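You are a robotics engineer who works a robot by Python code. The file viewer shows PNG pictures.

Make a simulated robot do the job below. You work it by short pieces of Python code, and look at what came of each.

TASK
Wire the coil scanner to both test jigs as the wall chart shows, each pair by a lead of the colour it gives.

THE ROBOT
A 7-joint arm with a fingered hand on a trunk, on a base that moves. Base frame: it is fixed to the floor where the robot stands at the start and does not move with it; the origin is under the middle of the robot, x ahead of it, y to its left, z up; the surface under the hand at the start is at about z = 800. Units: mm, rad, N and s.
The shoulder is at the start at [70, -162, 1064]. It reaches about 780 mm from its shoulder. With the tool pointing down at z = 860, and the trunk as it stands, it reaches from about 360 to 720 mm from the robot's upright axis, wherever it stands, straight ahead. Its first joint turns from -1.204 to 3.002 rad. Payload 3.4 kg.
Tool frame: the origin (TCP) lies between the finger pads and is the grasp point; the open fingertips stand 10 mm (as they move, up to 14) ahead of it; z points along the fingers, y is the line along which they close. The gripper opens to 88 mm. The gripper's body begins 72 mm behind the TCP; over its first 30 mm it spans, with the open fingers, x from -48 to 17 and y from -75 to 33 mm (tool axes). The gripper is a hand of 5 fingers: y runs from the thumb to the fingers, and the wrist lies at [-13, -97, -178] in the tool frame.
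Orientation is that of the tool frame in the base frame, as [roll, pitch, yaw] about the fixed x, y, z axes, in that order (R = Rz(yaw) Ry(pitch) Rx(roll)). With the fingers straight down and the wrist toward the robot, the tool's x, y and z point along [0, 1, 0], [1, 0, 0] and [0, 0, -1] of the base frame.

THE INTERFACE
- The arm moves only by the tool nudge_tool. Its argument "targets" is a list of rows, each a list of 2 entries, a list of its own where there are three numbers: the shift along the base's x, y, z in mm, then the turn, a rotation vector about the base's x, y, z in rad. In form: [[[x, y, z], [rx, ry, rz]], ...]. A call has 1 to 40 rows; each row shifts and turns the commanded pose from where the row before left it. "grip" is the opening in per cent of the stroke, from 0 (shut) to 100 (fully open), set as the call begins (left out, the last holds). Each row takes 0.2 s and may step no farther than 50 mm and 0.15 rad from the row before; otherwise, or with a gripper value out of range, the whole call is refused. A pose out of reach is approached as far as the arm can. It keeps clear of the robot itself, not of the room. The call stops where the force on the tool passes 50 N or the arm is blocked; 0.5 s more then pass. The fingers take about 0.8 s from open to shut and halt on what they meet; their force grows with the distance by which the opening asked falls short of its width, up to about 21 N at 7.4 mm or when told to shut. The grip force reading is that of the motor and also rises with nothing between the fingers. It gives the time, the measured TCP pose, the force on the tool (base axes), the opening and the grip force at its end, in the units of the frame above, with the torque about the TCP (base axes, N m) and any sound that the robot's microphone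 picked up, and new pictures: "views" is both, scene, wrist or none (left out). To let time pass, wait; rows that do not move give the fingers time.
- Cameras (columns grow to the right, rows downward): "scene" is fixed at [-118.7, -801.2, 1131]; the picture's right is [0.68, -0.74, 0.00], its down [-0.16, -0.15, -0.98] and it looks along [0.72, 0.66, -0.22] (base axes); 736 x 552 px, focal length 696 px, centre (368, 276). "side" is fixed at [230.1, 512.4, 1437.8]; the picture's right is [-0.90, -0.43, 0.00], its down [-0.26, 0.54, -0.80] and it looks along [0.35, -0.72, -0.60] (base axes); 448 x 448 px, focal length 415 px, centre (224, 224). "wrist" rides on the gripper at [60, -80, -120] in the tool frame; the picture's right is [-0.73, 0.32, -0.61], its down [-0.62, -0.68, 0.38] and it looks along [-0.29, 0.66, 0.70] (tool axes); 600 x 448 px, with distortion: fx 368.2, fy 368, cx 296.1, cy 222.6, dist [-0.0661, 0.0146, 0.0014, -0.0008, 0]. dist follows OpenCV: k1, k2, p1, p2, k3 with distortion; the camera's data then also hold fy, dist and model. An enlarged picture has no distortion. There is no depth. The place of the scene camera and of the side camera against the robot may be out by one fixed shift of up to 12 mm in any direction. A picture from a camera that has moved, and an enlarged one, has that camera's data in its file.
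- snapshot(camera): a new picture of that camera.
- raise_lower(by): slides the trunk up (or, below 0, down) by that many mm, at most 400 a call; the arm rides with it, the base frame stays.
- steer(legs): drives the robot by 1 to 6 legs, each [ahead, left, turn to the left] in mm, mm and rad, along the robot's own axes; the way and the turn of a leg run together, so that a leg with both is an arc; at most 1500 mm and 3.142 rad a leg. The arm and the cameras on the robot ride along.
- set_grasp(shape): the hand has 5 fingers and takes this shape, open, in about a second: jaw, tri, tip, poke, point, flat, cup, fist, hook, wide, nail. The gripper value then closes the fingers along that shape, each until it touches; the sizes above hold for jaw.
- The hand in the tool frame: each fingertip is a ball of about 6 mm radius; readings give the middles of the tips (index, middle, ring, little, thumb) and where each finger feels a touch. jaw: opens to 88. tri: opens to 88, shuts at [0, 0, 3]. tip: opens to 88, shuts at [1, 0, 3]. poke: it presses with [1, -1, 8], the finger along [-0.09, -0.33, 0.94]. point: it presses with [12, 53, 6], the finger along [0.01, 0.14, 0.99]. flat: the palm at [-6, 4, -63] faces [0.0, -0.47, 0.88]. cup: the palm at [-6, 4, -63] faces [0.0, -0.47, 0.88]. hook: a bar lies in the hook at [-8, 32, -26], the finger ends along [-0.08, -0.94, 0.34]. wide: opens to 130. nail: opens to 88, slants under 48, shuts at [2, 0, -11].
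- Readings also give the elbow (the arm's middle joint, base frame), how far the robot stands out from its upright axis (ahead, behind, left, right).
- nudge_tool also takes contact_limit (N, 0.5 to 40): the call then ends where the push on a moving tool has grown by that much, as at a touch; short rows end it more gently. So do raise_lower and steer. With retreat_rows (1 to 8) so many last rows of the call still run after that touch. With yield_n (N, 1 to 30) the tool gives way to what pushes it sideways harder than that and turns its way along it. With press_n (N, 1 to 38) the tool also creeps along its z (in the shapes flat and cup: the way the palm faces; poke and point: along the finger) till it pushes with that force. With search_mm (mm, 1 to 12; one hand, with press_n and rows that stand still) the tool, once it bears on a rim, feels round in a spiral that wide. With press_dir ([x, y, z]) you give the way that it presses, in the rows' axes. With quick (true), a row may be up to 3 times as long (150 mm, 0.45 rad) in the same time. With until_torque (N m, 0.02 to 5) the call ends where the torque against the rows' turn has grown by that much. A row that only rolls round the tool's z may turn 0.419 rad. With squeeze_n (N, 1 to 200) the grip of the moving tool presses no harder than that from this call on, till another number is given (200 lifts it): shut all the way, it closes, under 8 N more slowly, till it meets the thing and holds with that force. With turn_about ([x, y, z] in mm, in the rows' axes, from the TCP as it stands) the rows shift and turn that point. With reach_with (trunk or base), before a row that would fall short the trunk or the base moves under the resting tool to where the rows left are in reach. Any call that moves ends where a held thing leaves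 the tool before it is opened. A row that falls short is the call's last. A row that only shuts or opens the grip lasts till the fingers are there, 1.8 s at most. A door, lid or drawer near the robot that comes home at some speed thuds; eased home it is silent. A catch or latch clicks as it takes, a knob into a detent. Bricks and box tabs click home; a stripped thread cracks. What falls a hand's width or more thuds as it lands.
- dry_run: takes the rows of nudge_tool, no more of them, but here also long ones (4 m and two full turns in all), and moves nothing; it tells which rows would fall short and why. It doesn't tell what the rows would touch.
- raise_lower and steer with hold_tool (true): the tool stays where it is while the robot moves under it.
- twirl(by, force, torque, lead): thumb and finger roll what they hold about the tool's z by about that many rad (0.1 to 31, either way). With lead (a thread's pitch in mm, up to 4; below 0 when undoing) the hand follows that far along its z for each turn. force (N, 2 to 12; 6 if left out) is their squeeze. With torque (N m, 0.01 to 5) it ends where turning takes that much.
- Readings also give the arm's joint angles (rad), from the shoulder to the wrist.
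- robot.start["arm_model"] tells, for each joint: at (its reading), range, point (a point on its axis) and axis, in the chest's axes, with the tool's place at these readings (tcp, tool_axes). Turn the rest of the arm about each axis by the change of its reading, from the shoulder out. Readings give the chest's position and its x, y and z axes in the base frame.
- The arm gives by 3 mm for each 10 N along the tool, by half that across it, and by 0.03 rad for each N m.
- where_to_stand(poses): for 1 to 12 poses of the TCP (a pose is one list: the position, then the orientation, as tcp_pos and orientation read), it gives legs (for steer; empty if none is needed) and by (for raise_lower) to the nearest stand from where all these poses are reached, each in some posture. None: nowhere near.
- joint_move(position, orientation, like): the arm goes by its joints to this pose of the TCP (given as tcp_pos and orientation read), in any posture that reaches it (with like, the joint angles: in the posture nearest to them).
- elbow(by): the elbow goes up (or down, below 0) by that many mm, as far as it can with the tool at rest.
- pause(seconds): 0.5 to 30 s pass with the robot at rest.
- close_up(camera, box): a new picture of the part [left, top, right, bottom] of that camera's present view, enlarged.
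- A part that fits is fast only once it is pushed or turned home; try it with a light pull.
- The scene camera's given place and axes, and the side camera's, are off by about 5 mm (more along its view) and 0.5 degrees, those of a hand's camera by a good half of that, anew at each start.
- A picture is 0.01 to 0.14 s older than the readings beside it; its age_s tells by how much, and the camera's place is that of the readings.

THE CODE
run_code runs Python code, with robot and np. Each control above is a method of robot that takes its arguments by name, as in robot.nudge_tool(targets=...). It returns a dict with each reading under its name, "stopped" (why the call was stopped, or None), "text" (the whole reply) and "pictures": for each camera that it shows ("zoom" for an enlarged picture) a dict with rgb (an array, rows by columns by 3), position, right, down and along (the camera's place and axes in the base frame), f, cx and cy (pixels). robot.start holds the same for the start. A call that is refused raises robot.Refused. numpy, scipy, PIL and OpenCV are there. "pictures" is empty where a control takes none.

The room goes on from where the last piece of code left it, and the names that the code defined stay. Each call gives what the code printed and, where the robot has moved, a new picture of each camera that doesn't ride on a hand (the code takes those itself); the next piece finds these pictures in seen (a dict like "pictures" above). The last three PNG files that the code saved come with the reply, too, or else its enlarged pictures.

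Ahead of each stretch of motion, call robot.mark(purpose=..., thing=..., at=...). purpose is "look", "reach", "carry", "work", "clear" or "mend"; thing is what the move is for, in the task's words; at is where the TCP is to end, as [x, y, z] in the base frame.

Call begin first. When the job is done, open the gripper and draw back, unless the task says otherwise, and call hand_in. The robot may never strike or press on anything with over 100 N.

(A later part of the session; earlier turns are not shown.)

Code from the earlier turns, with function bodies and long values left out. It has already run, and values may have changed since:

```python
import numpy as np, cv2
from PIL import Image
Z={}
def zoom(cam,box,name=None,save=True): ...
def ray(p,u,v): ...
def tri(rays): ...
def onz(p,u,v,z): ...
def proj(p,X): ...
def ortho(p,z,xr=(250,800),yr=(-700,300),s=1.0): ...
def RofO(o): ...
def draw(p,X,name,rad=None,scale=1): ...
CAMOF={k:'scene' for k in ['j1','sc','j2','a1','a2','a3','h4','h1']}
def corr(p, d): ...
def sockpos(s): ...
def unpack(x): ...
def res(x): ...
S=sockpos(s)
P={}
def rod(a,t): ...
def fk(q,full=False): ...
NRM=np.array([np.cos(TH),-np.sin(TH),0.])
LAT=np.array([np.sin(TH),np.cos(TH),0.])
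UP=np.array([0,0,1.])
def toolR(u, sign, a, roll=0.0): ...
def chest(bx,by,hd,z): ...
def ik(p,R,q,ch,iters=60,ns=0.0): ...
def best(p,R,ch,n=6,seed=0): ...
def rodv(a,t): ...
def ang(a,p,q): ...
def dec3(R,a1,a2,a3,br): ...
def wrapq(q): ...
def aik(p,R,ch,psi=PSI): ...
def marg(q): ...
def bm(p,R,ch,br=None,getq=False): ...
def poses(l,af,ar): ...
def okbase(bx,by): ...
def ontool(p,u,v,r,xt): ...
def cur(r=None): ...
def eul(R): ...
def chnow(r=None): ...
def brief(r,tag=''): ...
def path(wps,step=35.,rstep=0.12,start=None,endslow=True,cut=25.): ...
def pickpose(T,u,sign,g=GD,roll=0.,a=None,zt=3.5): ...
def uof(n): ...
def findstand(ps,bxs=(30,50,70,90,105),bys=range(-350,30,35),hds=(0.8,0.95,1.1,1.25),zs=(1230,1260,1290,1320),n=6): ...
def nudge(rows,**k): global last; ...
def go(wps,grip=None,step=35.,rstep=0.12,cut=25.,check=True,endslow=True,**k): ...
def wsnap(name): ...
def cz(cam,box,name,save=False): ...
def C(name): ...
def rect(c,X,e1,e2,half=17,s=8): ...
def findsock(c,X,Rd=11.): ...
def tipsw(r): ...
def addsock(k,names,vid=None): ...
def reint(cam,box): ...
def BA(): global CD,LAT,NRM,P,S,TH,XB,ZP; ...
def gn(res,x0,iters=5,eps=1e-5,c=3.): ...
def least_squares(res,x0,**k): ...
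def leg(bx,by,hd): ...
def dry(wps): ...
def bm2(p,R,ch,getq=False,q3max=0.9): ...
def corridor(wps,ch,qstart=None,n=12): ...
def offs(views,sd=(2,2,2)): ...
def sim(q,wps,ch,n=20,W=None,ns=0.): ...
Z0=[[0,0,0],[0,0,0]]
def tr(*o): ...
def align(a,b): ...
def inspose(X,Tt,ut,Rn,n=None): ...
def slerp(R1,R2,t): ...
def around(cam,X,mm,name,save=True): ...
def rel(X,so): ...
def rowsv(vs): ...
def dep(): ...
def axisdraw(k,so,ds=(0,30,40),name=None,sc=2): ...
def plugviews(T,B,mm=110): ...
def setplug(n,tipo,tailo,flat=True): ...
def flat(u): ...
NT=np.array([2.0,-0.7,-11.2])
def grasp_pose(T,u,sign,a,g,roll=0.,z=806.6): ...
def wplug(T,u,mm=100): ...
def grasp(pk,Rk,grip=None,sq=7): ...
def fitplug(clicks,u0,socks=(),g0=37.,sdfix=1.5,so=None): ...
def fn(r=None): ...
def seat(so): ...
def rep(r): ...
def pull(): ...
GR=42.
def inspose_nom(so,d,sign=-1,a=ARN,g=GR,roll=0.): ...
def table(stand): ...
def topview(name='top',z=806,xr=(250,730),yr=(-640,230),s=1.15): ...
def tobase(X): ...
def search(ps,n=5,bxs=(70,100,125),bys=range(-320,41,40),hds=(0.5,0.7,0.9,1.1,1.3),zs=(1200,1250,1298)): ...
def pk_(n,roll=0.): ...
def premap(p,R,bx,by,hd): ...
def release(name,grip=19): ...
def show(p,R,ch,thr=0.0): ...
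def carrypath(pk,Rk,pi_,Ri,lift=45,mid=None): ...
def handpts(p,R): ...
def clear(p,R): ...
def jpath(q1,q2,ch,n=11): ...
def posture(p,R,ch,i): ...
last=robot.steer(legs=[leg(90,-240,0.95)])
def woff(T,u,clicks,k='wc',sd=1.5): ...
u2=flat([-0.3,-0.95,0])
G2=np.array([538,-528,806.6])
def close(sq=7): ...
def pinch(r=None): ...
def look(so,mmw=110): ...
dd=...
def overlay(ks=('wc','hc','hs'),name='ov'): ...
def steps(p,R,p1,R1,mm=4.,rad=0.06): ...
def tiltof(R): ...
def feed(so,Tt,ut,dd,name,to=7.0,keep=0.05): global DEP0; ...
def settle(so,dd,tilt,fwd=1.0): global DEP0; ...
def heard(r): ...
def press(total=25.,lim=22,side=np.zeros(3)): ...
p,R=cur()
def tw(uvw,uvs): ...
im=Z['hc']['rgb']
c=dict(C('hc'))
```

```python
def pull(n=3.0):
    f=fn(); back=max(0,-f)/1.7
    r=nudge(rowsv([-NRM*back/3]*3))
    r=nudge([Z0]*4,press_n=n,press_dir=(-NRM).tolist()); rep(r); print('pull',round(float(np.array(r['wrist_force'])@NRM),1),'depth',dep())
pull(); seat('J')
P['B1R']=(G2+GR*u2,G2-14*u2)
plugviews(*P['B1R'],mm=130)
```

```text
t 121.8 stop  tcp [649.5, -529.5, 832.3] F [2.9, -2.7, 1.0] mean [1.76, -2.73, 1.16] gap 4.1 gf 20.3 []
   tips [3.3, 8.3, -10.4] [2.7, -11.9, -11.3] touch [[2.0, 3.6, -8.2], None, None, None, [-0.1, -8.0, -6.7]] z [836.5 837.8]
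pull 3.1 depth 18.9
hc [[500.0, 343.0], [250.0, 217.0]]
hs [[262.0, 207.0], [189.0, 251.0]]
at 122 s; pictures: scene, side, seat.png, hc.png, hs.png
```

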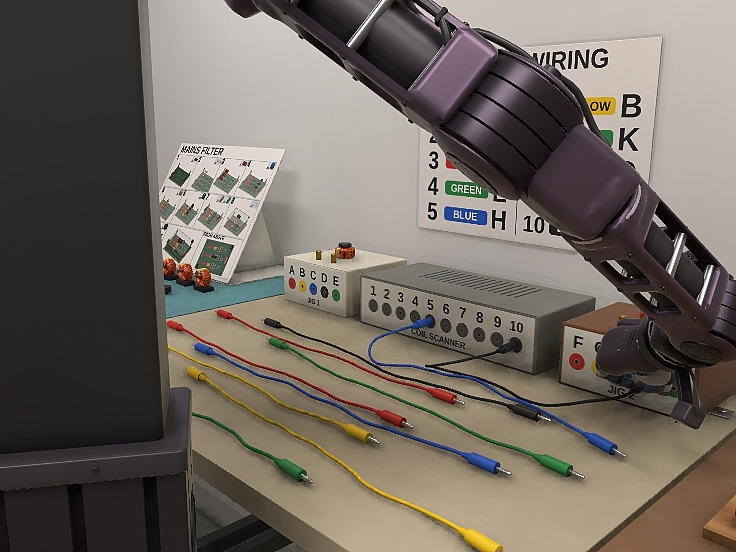

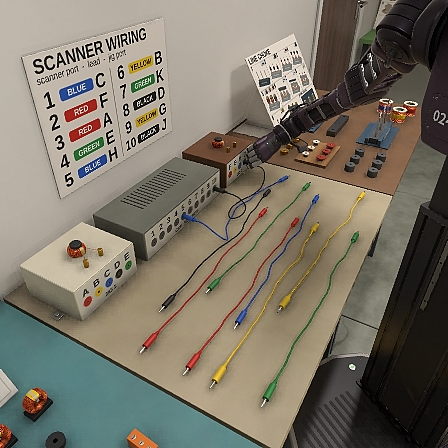

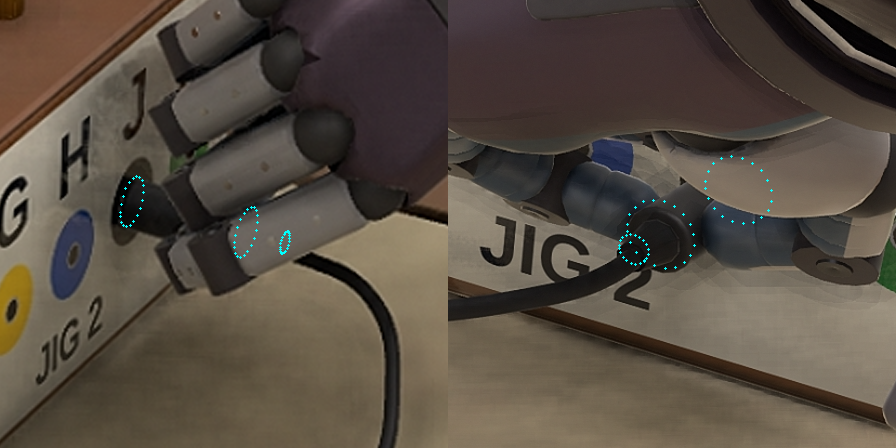

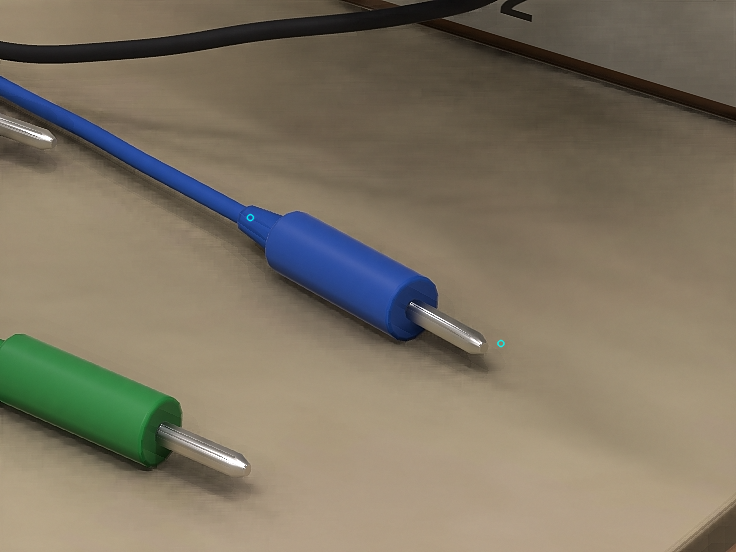

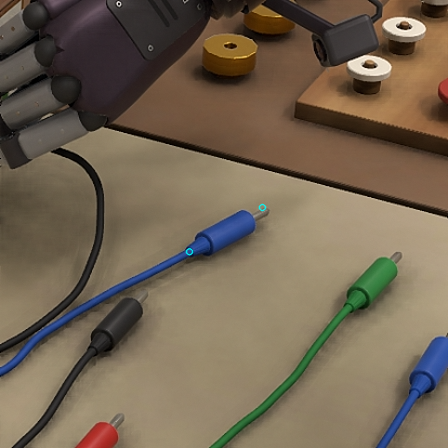

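```python
T,u=setplug('B1R',[('hc',(488,348)),('hs',(270,210))],[('hc',(240,215)),('hs',(196,248))]); u=flat(u)
p,R=release('black lead in port J')
NTN=NT.copy(); NT=np.array([0.2,0.1,3.0]); ART=np.radians(38); GT=40.
pk,Rk=grasp_pose(T,u,-1,ART,GT,z=807.3)
robot.mark(purpose='reach',thing='blue lead, right plug',at=pk.round(1).tolist())
w=[(p+[-10,0,26],R),(np.array([575,-535,880.]),slerp(R,Rk,0.5)),(pk+[0,0,62],Rk)]
r=go(w,step=30,cut=20); print(r['joint angles'])
last=robot.set_grasp(shape='tip'); rep(last)
r=go([(pk+[0,0,20],Rk)],grip=22,step=14); rep(r)
wplug(T,u); around('scene',T-30*u+[0,0,20],170,'hc'); seat('J')
```

```text
B1R [ 521.3 -567.4  806.7] [0.3 0.3] [ 538.8 -514.5  808.7] [0.6 0.6] len 55.7
t 123.1 stop  tcp [647.2, -529.6, 830.9] F [-0.2, -0.3, -0.2] mean [0.91, -0.84, 0.25] gap 18.0 gf 0.1 []
   tips [2.0, 14.2, -11.2] [2.2, -15.1, -10.2] touch None z [836.5 836.1]
go 20 rows; err [-0.3  0.6  1.4] [ 0.003 -0.005 -0.007]  t 127.5 stop None tcp [534.0, -527.2, 873.2] F [-0.1, 0.9, -1.2] gap 17.4 gf 0.1
[-0.684, 0.157, 0.834, 1.951, -0.295, -1.337, 0.504]
t 128.4 stop  tcp [533.9, -527.2, 873.2] F [-0.2, 0.2, 0.7] mean None gap 85.9 gf 0.0 []
   tips [0.6, 48.2, 1.6] [1.3, -48.4, 1.9] touch None z [871.8 870.7]
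go 6 rows; err [-0.5 -0.1 -0.2] [0.002 0.01  0.001]  t 130.0 stop None tcp [533.8, -527.9, 829.6] F [0.1, 0.0, 0.3] gap 17.5 gf 0.0
t 130.0 stop  tcp [533.8, -527.9, 829.6] F [0.1, 0.0, 0.3] mean None gap 17.5 gf 0.0 []
   tips [-0.3, 14.5, 2.9] [-0.2, -16.1, 2.6] touch None z [827.4 827.8]
[[346.0, 310.0], [324.0, 262.0], [273.0, 155.0], [254.0, 113.0]]
at 130 s; pictures: scene, side, wc.png, hc.png, seat.png
```

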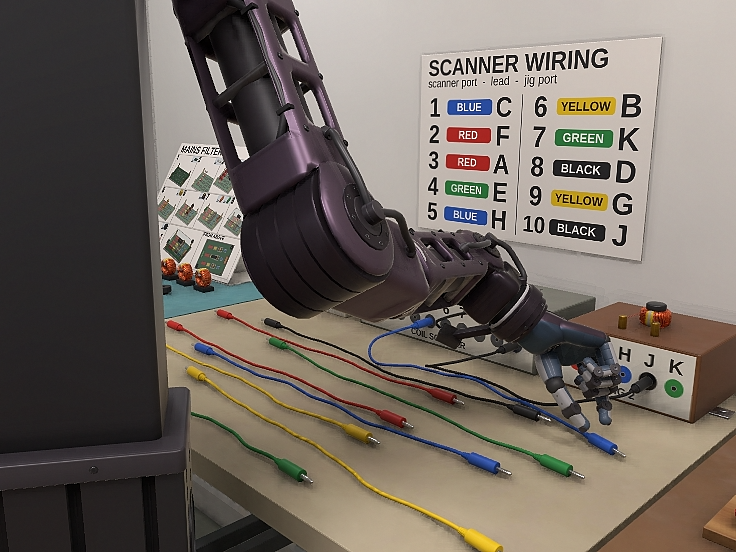

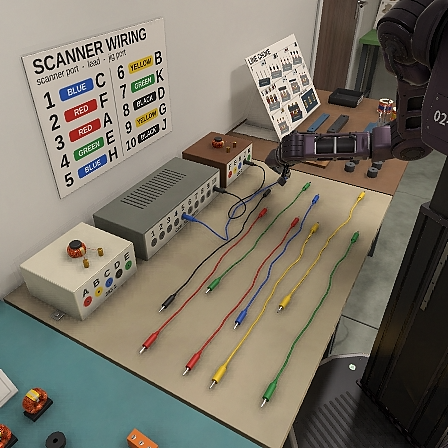

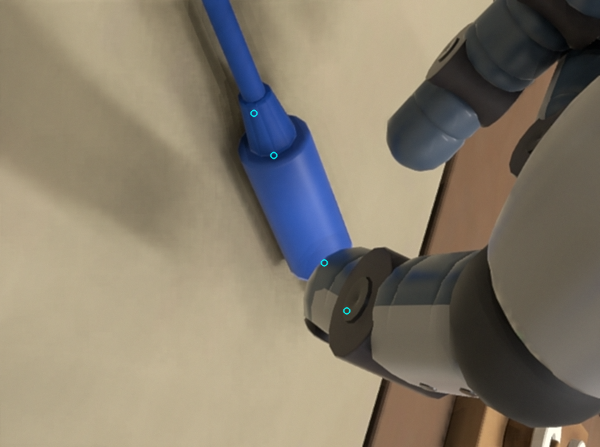

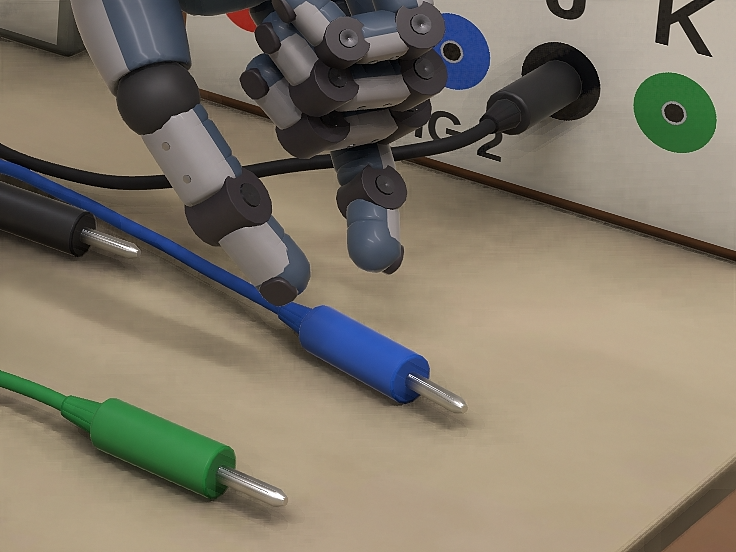

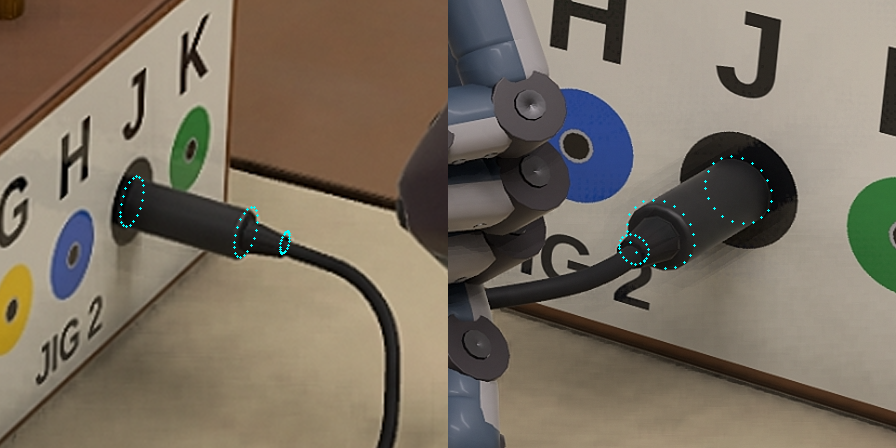

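```python
d=woff(T,uof('B1R'),[(56,(252,97)),(46.5,(274,145))])
pk,Rk=grasp_pose(T+d,u,-1,ART,GT,z=807.5)
def grasp(pk,Rk,grip=None,sq=6):
    r=go([(pk+[0,0,2.5],Rk)],grip=grip,step=12,check=False)
    return close(sq)
ok=grasp(pk,Rk,sq=5)
p,R=cur(); around('wrist',p+R@NT,90,'wc0')
if ok:
    robot.mark(purpose='carry',thing='blue lead to jig port H',at=(S['H']-24*NRM).round(1).tolist())
    r=go([(p+[0,0,30],R)],step=12); rep(r)
    p,R=cur(); around('wrist',p+R@NT,90,'wc'); around('scene',p+20*u,130,'hc')
```

```text
woff [ 1.   2.6 -0.8] [ 1.4  2.  -1.  -1.6  0.7  1.8 -0.8]
go 4 rows; err [ 0.6  1.7 -1.6] [-0.001 -0.009  0.001]  t 131.3 stop None tcp [535.9, -523.4, 810.9] F [-0.4, -0.2, 0.1] gap 17.1 gf 0.1
t 132.1 stop  tcp [536.2, -523.3, 809.9] F [-0.3, 0.6, 3.4] mean [0.27, 0.94, 2.28] gap 17.1 gf 0.0 []
   tips [-0.9, 15.0, 3.7] [-0.8, -16.9, 3.3] touch [[2.3, 16.9, 10.0], None, None, None, [2.3, -20.0, 9.8]] z [807.7 807.6]
t 133.3 stop  tcp [535.2, -524.0, 809.8] F [0.3, -0.3, 3.0] mean [1.44, -0.15, 3.57] gap 6.4 gf 3.0 []
   tips [0.3, 9.8, 4.0] [-0.3, -10.0, 2.5] touch [[0.8, 7.8, 5.0], None, None, None, [-0.3, -5.1, 3.7]] z [806.6 807.9]
grasp ok True
go 6 rows; err [ 0.9 -0.5 -0.4] [ 0.002  0.002 -0.001]  t 134.9 stop None tcp [536.1, -524.5, 839.4] F [-0.7, -0.6, -0.5] gap 6.3 gf 3.2
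t 134.9 stop  tcp [536.1, -524.5, 839.4] F [-0.7, -0.6, -0.5] mean None gap 6.3 gf 3.2 []
   tips [0.3, 9.8, 4.0] [-0.4, -10.0, 2.7] touch [[0.6, 6.4, 4.0], None, None, None, [1.4, -5.2, 4.5]] z [836.1 837.4]
at 135 s; pictures: scene, side, wc0.png, wc.png, hc.png
```

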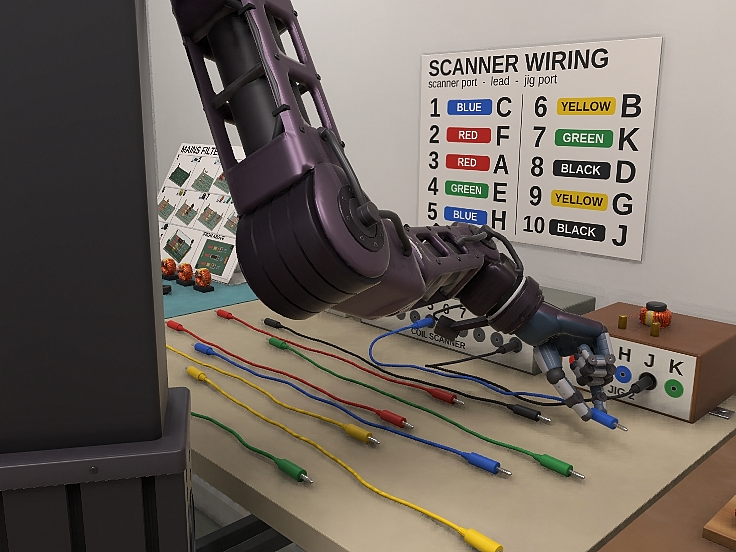

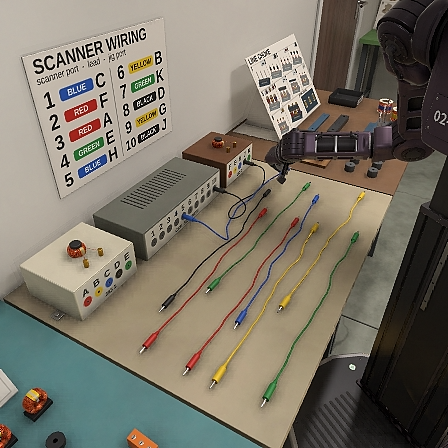

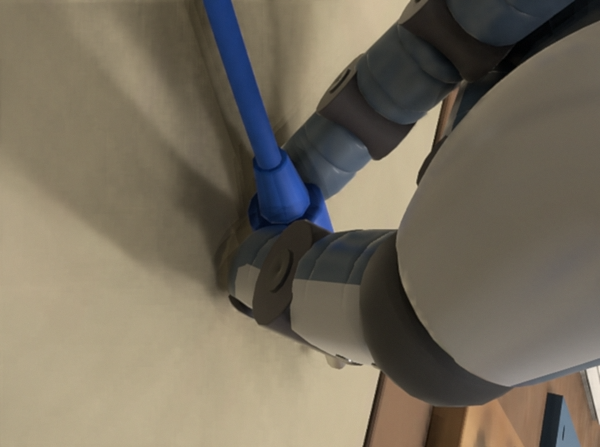

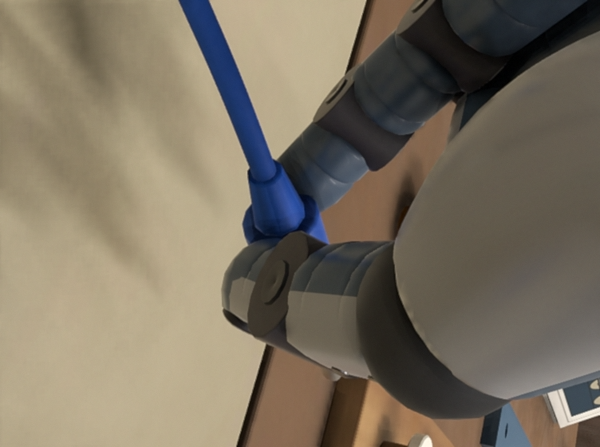

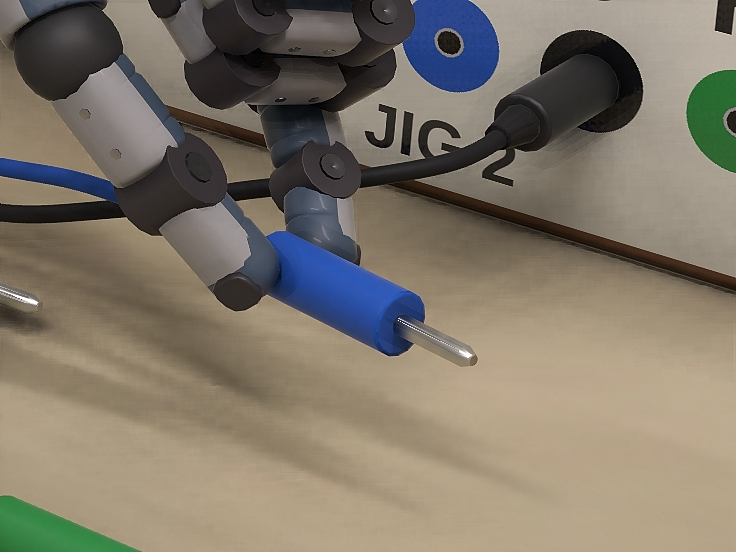

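```python
def pinch(r=None):
    r=r or last; f=np.array(r['fingertips'])[[0,4]].mean(0); return f+[0.5,0.3,0.7]
UR=np.array([-np.cos(ART),0,np.sin(ART)])
Tt,ut,dd=fitplug([('hc',0,(476,361)),('hc',16,(401,323)),('wc',56.5,(262,172)),('wc',0,(337,378))],UR); print(R@ut,p+R@Tt+dd)
overlay(('wc','hc'))
pi_,Ri=inspose(S['H']-9*NRM,Tt,ut,toolR(NRM,-1,ART))
w=[(np.array([560,-515,865.]),slerp(R,Ri,0.5)),(pi_-NRM*10+[0,0,16],Ri),(pi_,Ri)]
r=go(w,step=26,cut=20); rep(r); print(r['joint angles']); look('H')
```

```text
tip [-32.6  -2.4  31.3] axis [-0.791 -0.02   0.611] g 42.9 off [ 0.  -0.   0.4] res [-0.6 -0.9  0.6  0.9  0.6 -0.  -0.  -0.2]
[-0.332 -0.943  0.003] [ 519.765 -566.547  835.081]
go 19 rows; err [-0.6  0.5 -1.3] [-0.001 -0.007 -0.   ]  t 141.3 stop None tcp [607.8, -497.2, 839.9] F [-0.3, -0.3, 0.1] gap 5.9 gf 3.4
t 141.3 stop  tcp [607.8, -497.2, 839.9] F [-0.3, -0.3, 0.1] mean None gap 5.9 gf 3.4 []
   tips [0.3, 9.8, 4.0] [0.3, -9.6, 2.2] touch [[1.4, 6.1, 4.7], None, None, None, [1.8, -5.1, 3.9]] z [836.6 838. ]
[-0.808, 1.389, -1.011, 1.227, -1.651, -1.152, 2.463]
wc pred tip/front/rear/tail [[309.0, 251.0], [293.0, 206.0], [256.0, 104.0], [241.0, 64.0]] socket [[321.0, 278.0]]
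hc pred tip/front/rear/tail [[401.0, 267.0], [358.0, 290.0], [273.0, 335.0], [244.0, 351.0]] socket [[429.0, 250.0]]
hs pred tip/front/rear/tail [[205.0, 221.0], [236.0, 229.0], [296.0, 246.0], [315.0, 252.0]] socket [[187.0, 213.0]]
at 141 s; pictures: scene, side, wc.png, hc.png, hs.png
```

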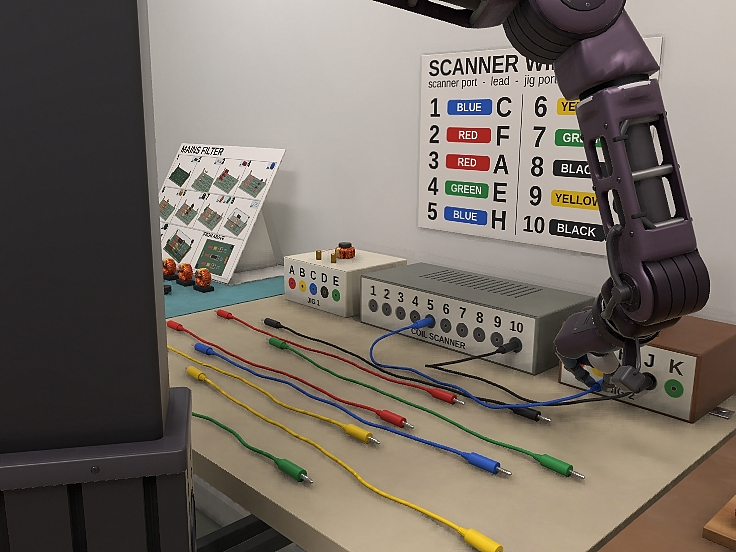

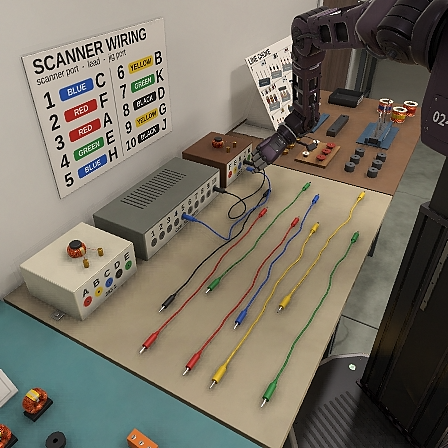

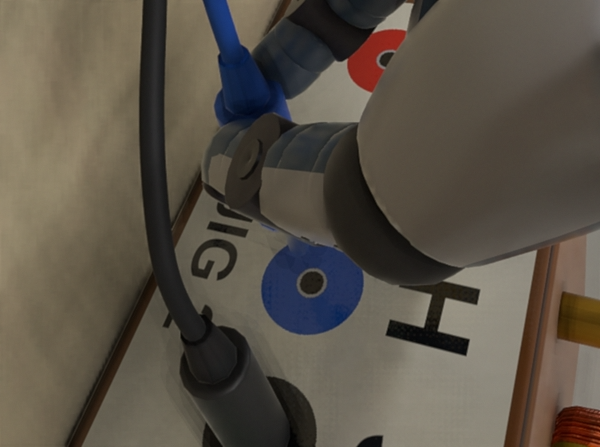

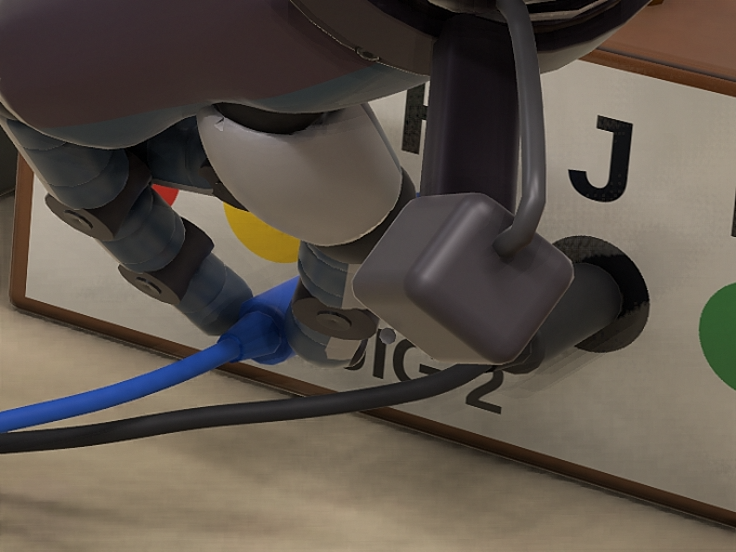

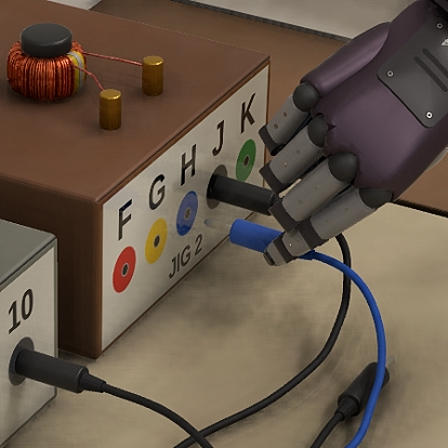

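```python
uvH,v,q=findsock(C('wc'),S['H']); print(uvH,v,q)
Tt,ut,dd=fitplug([('hs',0,(205,222)),('hs',16,(236,231)),('hc',56.5,(231,349)),('wc',56.5,(234,56))],ut,[('wc','H',(312,283))],so='H')
overlay()
```

```text
[311.867 283.673] [ 1.518  1.497 10.458] 5.831355443183363
tip [-32.1   5.2  27. ] axis [-0.821  0.123  0.557] g 40.5 off [-0.5  1.2  1.5] res [-0.7  0.   0.6 -0.4  0.4 -0.3 -0.  -0.6  0.6  0.5]
tip rel. hole (in, left, up) [-13.45   9.25   3.61] sd [1.08 2.25 1.38] axis left/up 0.143 0.068 sd [0.022 0.047]
at 141 s; pictures: ov.png
```

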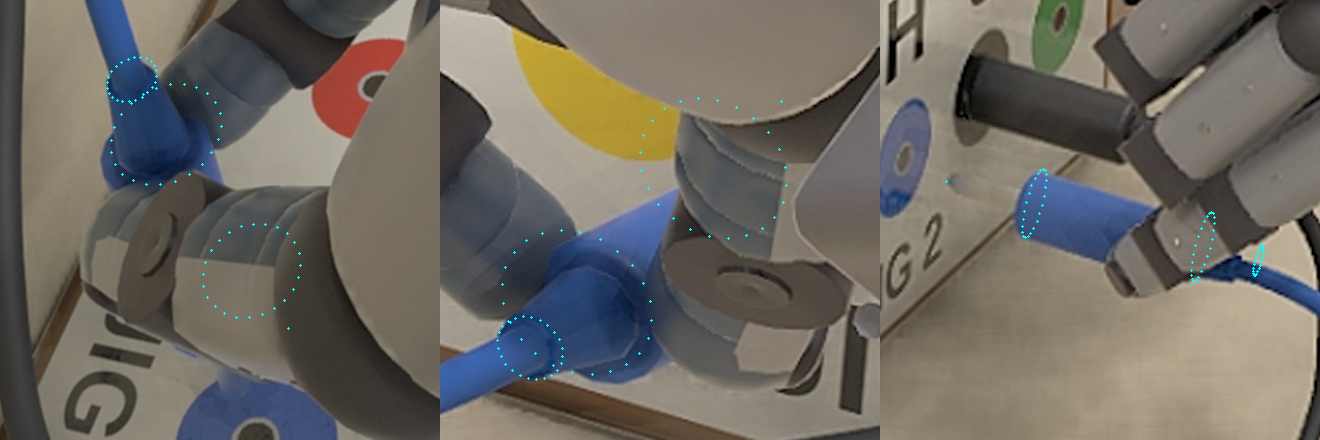

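```python
OV={}
def overlay(ks=('wc','hc','hs'),name='ov',dots=True):
    p,R=cur(); out=[]
    for i,k in enumerate(ks):
        c=C(k); o=0 if CAMOF[k]=='wrist' else dd; Tw=p+R@Tt+o; uw=R@ut
        e1=np.cross(uw,UP);e1/=np.linalg.norm(e1);e2=np.cross(uw,e1); a=np.linspace(0,2*np.pi,20,endpoint=False)
        pts=[Tw[None]]+[Tw-s_*uw+r_*(np.cos(a)[:,None]*e1+np.sin(a)[:,None]*e2) for s_,r_ in ((16,6),(46,6),(56.5,2.6))]
        uv=proj(c,np.vstack(pts)); ctr=proj(c,Tw-25*uw)[0]; half=max(np.abs(uv-ctr).max()*1.4,70); sc=220/half
        M_=np.array([[sc,0,220-sc*(ctr[0]-0.5)],[0,sc,220-sc*(ctr[1]-0.5)]]); im=cv2.warpAffine(c['rgb'],M_,(440,440),flags=cv2.INTER_CUBIC)
        im=np.ascontiguousarray(np.clip((im/255.)**0.7*255,0,255).astype(np.uint8))
        if dots:
            for q in (uv-ctr)*sc+220: cv2.circle(im,(int(round(q[0])),int(round(q[1]))),1,(0,255,255),-1)
        out.append(im); OV[i]=(k,ctr,sc)
        print(k,'tip/front/rear/tail in overlay',((proj(c,[Tw-s_*uw for s_ in (0,16,46,56.5)])-ctr)*sc+220+[440*i,0]).round(0).astype(int).tolist())
    Image.fromarray(np.hstack(out)).save(name+'.png')
def oc(s_,x,y):
    k,ctr,sc=OV[int(x//440)]; return (k,s_,(np.array([x%440,y])-220)/sc+ctr)
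# transforms of the last overlay
p,R=cur()
for i,k in enumerate(('wc','hc','hs')):
    c=C(k); o=0 if k=='wc' else dd; Tw=p+R@Tt+o; uw=R@ut; e1=np.cross(uw,UP);e1/=np.linalg.norm(e1);e2=np.cross(uw,e1); a=np.linspace(0,2*np.pi,24,endpoint=False)
    uv=proj(c,np.vstack([Tw[None]]+[Tw-s_*uw+r_*(np.cos(a)[:,None]*e1+np.sin(a)[:,None]*e2) for s_,r_ in ((16,6),(46.5,6),(56.5,2.6))])); ctr=proj(c,Tw-28*uw)[0]; OV[i]=(k,ctr,220/max(np.abs(uv-ctr).max()*1.35,70))
cl=[oc(56.5,132,78),oc(46,157,150),oc(0,238,400),oc(56.5,527,345),oc(46,596,322),oc(0,947,181),oc(16,1027,205)]
Tt,ut,dd=fitplug(cl,UR,[('wc','H',uvH)],so='H'); overlay()
```

```text
tip [-31.6  -4.2  32. ] axis [-0.794 -0.073  0.604] g 43.1 off [0.9 1.7 0.8] res [ 0.6  0.5 -0.3 -0.2 -0.4 -0.5 -0.8  1.2  0.4 -2.3  0.1 -0.8 -0.  -0.4  1.3 -0.2]
tip rel. hole (in, left, up) [-9.17  0.45 -1.19] sd [0.44 0.35 0.35] axis left/up -0.054 0.015 sd [0.007 0.008]
wc tip/front/rear/tail in overlay [[250, 312], [231, 255], [190, 128], [173, 76]]
hc tip/front/rear/tail in overlay [[765, 171], [698, 202], [569, 263], [522, 285]]
hs tip/front/rear/tail in overlay [[983, 182], [1058, 206], [1200, 252], [1250, 269]]
at 141 s; pictures: ov.png
```

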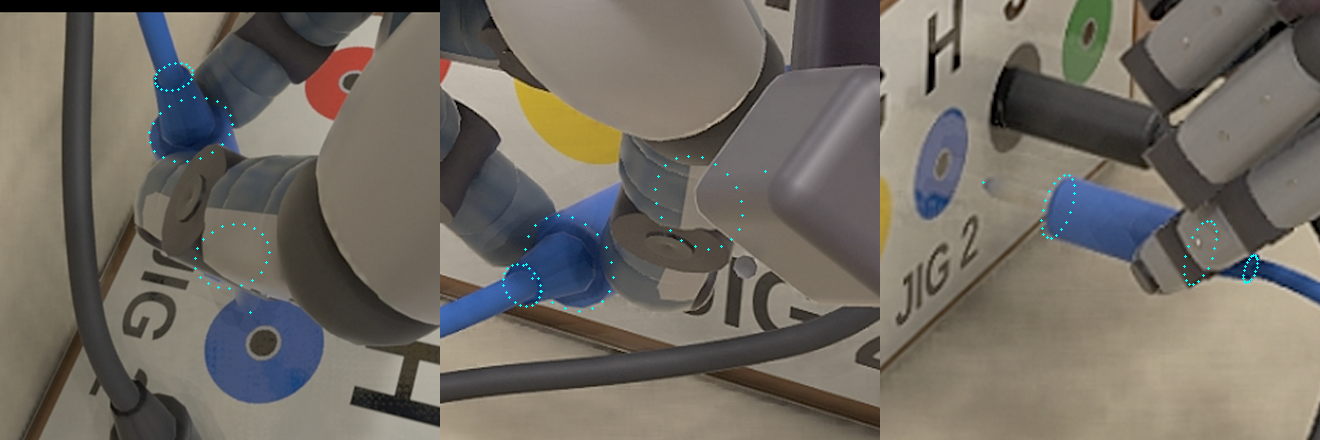

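```python
d=feed('H',Tt,ut,dd,'blue lead into jig port H')
p,R=cur(); print('tilt',np.degrees(tiltof(R)),'pinch',rel(p+R@pinch()+dd,'H'))
seat('H'); around('wrist',S['H']-22*NRM,100,'wc')
```

```text
t 143.1 stop  tcp [623.1, -502.0, 840.1] F [-2.3, 1.1, -0.6] mean None gap 5.9 gf 2.8 []
   tips [0.3, 9.8, 4.0] [0.0, -8.5, 1.8] touch [[1.2, 7.1, 5.4], None, None, None, [1.7, -4.7, 4.7]] z [836.7 838.7]
depth 6.5
tilt 37.58361178102872 pinch [-36.66   1.03   1.39]
at 143 s; pictures: scene, side, seat.png, wc.png
```

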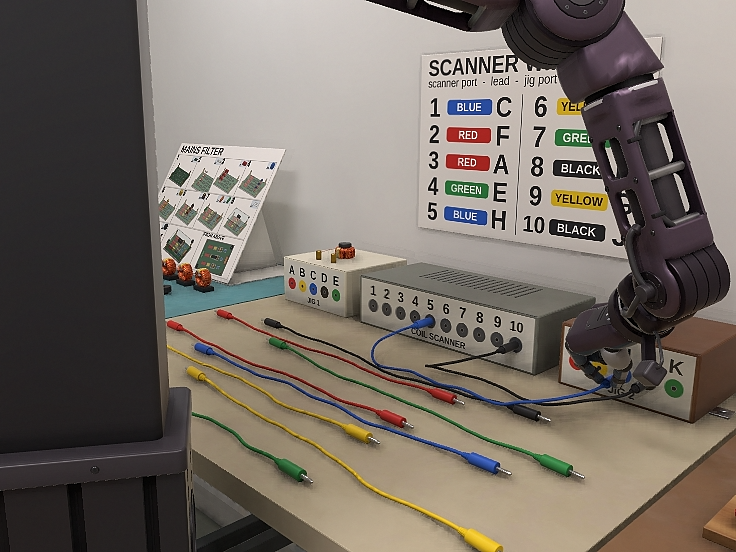

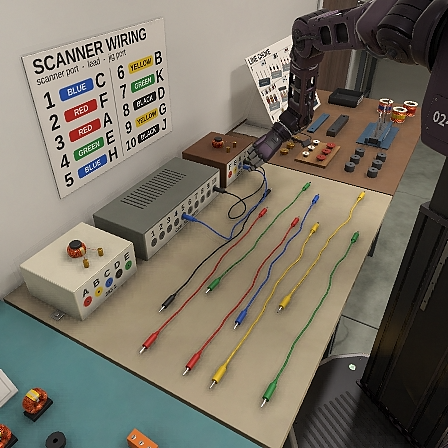

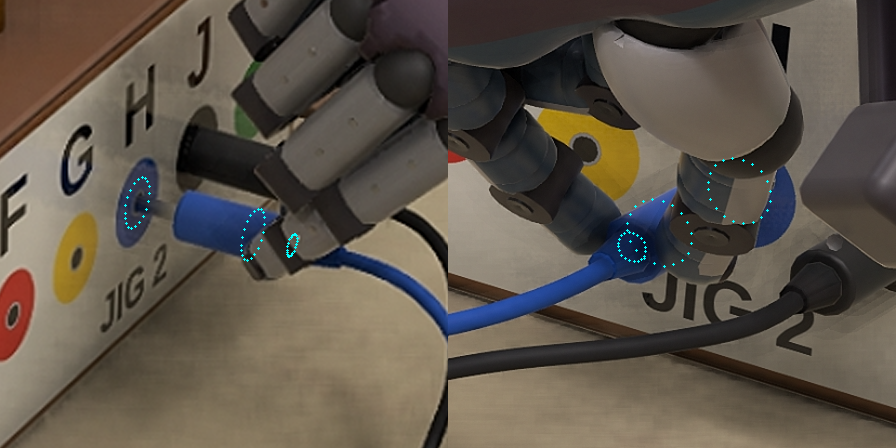

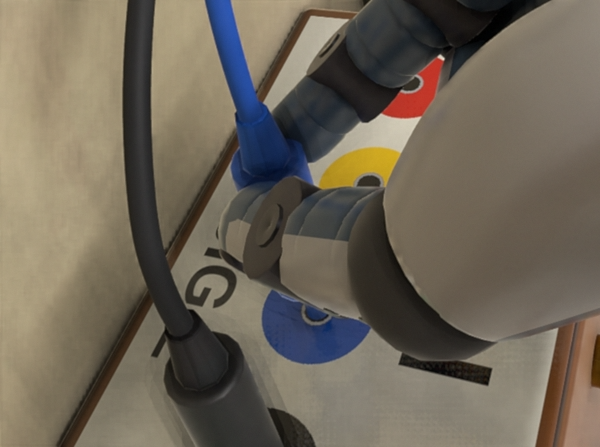

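```python
ok=press(side=-0.8*UP-0.5*LAT)
seat('H'); around('wrist',S['H']-22*NRM,100,'wc')
```

```text
t 143.9 stop  tcp [623.2, -502.0, 840.2] F [-1.5, -0.1, 0.5] mean [-1.46, 0.35, 0.14] gap 4.5 gf 9.5 []
   tips [1.2, 8.9, 3.8] [0.0, -8.5, 1.8] touch [[0.9, 6.4, 3.8], None, None, None, [1.3, -4.8, 4.0]] z [836.4 838.8]
t 145.5 stop  tcp [635.7, -503.3, 845.5] F [-9.9, 1.2, 10.5] mean None gap 3.8 gf 15.2 []
   tips [1.6, 4.7, 3.2] [0.5, -3.2, 0.1] touch [[2.9, 4.1, 6.7], None, None, None, [2.2, -3.1, 5.9]] z [842.  845.1]
depth 19.2 force -10.0 no snap
at 145 s; pictures: scene, side, seat.png, wc.png
```

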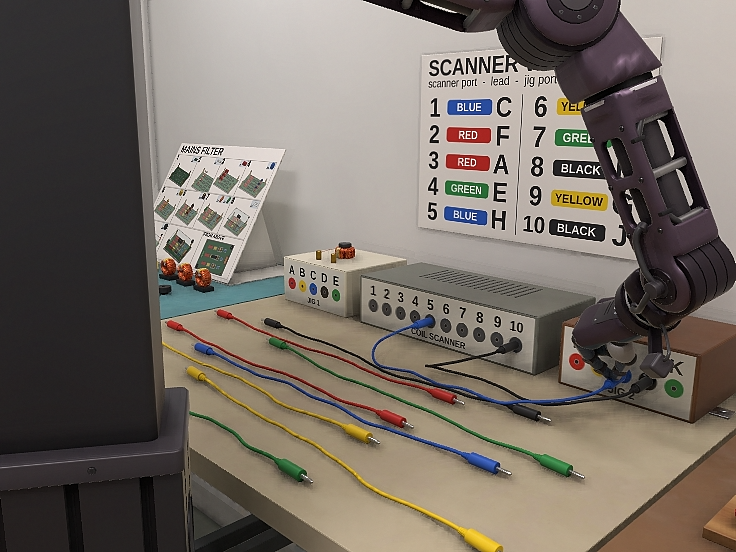

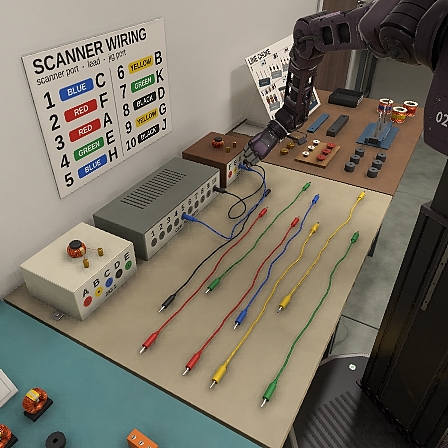

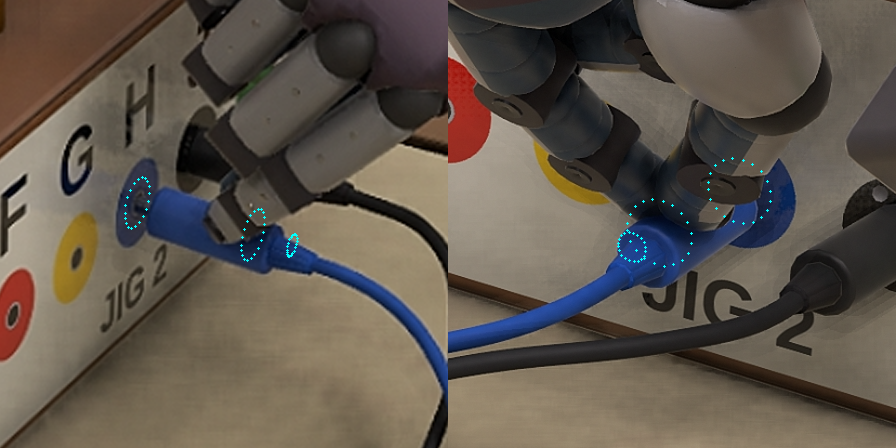

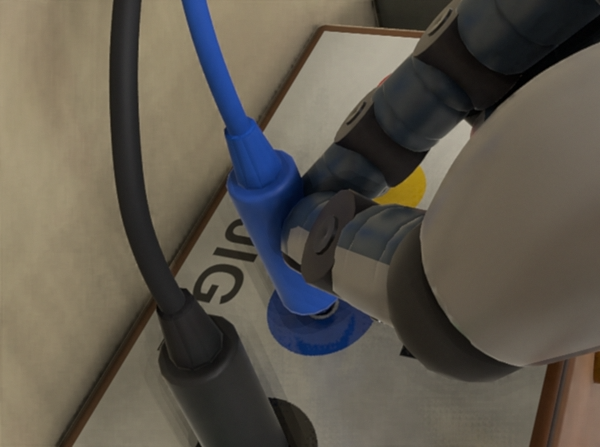

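```python
robot.mark(purpose='mend',thing='blue lead into jig port H',at=(cur()[0]-NRM*18).round(1).tolist())
r=nudge(rowsv([-NRM*5,-NRM*7,-NRM*8-UP*0.5,-NRM*6-UP*1]),grip=19); rep(r)
p,R=cur(); print('tips',[rel(x+dd,'H') for x in tipsw(r)[[0,4]]])
seat('H'); around('wrist',S['H']-22*NRM,100,'wc')
```

```text
t 146.8 stop  tcp [616.0, -502.8, 840.2] F [0.5, -0.1, 0.2] mean None gap 18.6 gf 0.0 []
   tips [-0.2, 14.9, 2.9] [0.3, -16.0, 1.3] touch None z [838. 839.]
tips [array([-44.47,  13.71,   2.53]), array([-43.58, -17.21,   3.58])]
at 147 s; pictures: scene, side, seat.png, wc.png
```

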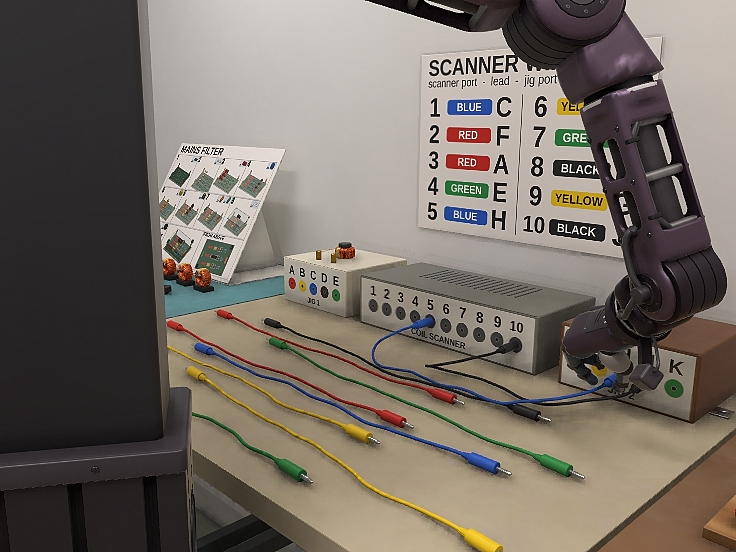

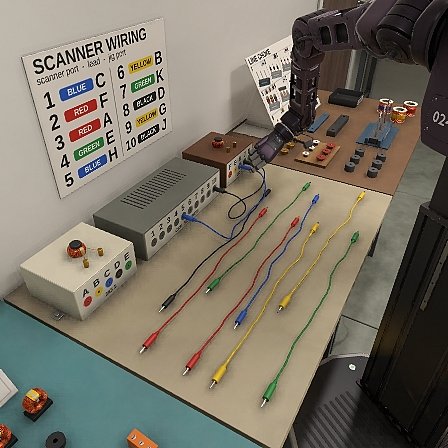

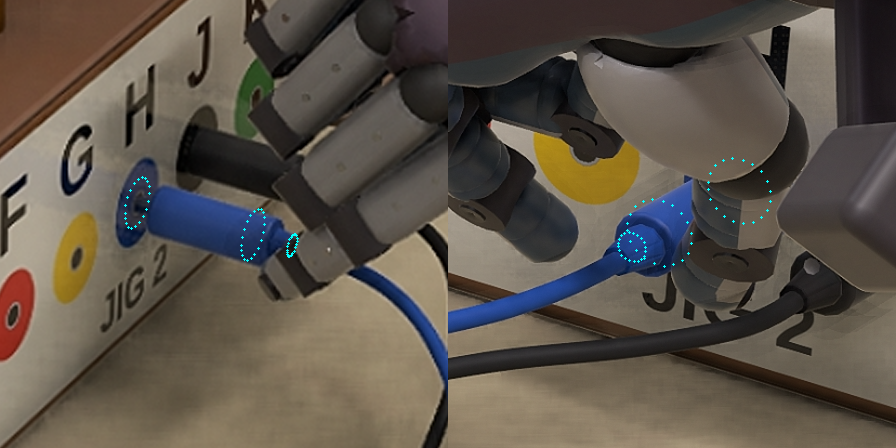

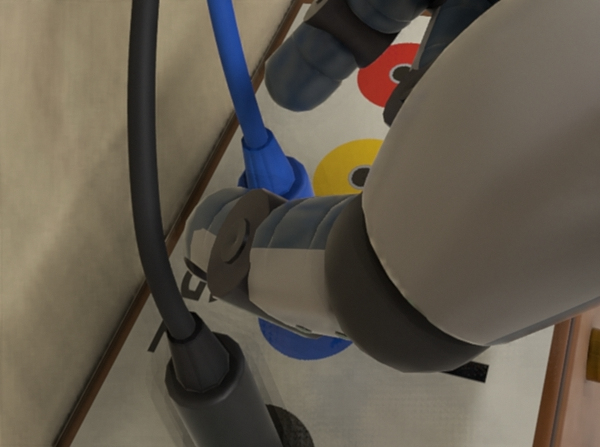

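```python
r=nudge(rowsv([LAT*0.9-UP*2.2+NRM*1.5,LAT*0.8-UP*2+NRM*2])); 
r=nudge([Z0],grip=0,squeeze_n=7); rep(r); print('tips',[rel(x+dd,'H') for x in tipsw(r)[[0,4]]])
seat('H'); around('wrist',S['H']-22*NRM,100,'wc')
```

```text
t 149.0 stop  tcp [618.5, -499.9, 834.2] F [-1.5, 0.5, 0.4] mean [-0.13, 0.04, -0.11] gap 0.2 gf 7.0 []
   tips [2.2, 2.3, 3.4] [1.3, -9.5, 3.3] touch [[0.7, 0.2, -0.5], None, None, None, [-1.1, -5.3, 1.9]] z [830.2 830.8]
tips [array([-42.83,   4.08,  -5.3 ]), array([-41.32,  -7.64,  -4.63])]
at 149 s; pictures: scene, side, seat.png, wc.png
```

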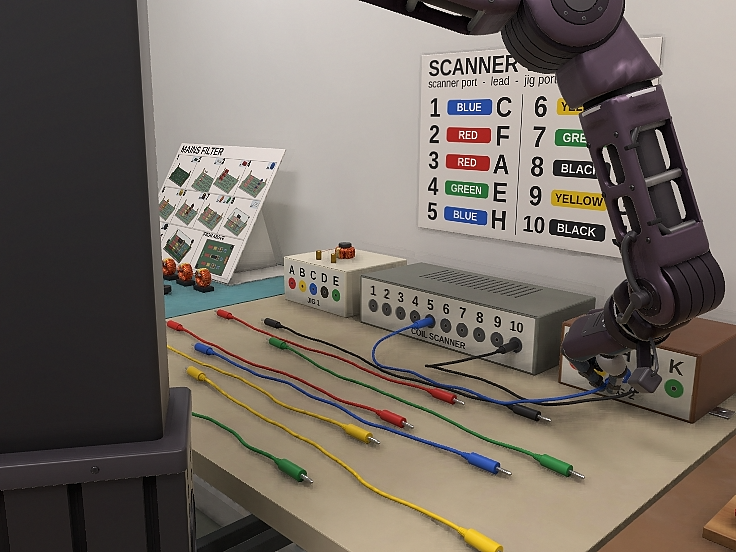

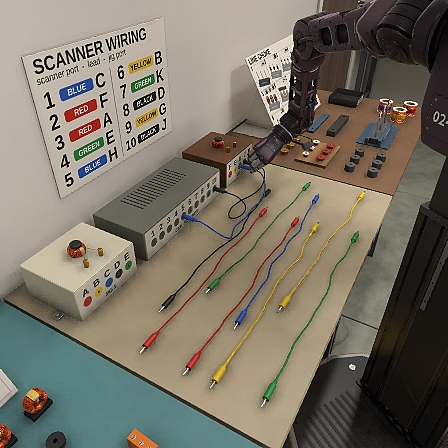

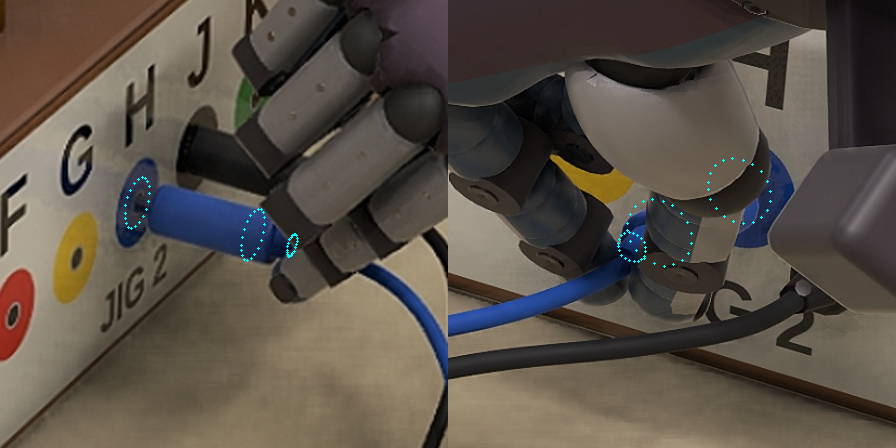

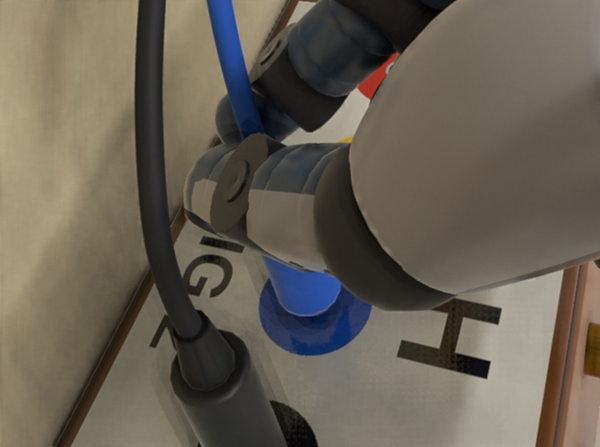

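```python
r=nudge(rowsv([NRM*2.5+UP*1.6+LAT*0.8,NRM*4,NRM*4,NRM*4]),contact_limit=24); rep(r); print('tips',[rel(x+dd,'H') for x in tipsw(r)[[0,4]]])
seat('H'); around('wrist',S['H']-22*NRM,100,'wc')
```

```text
t 150.2 stop  tcp [626.3, -501.6, 836.2] F [-12.8, 1.8, -3.2] mean None gap 0.2 gf 6.7 []
   tips [0.8, 2.9, 3.8] [4.3, -5.1, 3.0] touch [[2.1, 1.5, -1.2], None, None, None, [1.5, -2.8, -3.1]] z [832.7 831.2]
tips [array([-33.65,   3.58,  -2.78]), array([-36.33,  -4.65,  -4.22])]
at 150 s; pictures: scene, side, seat.png, wc.png
```

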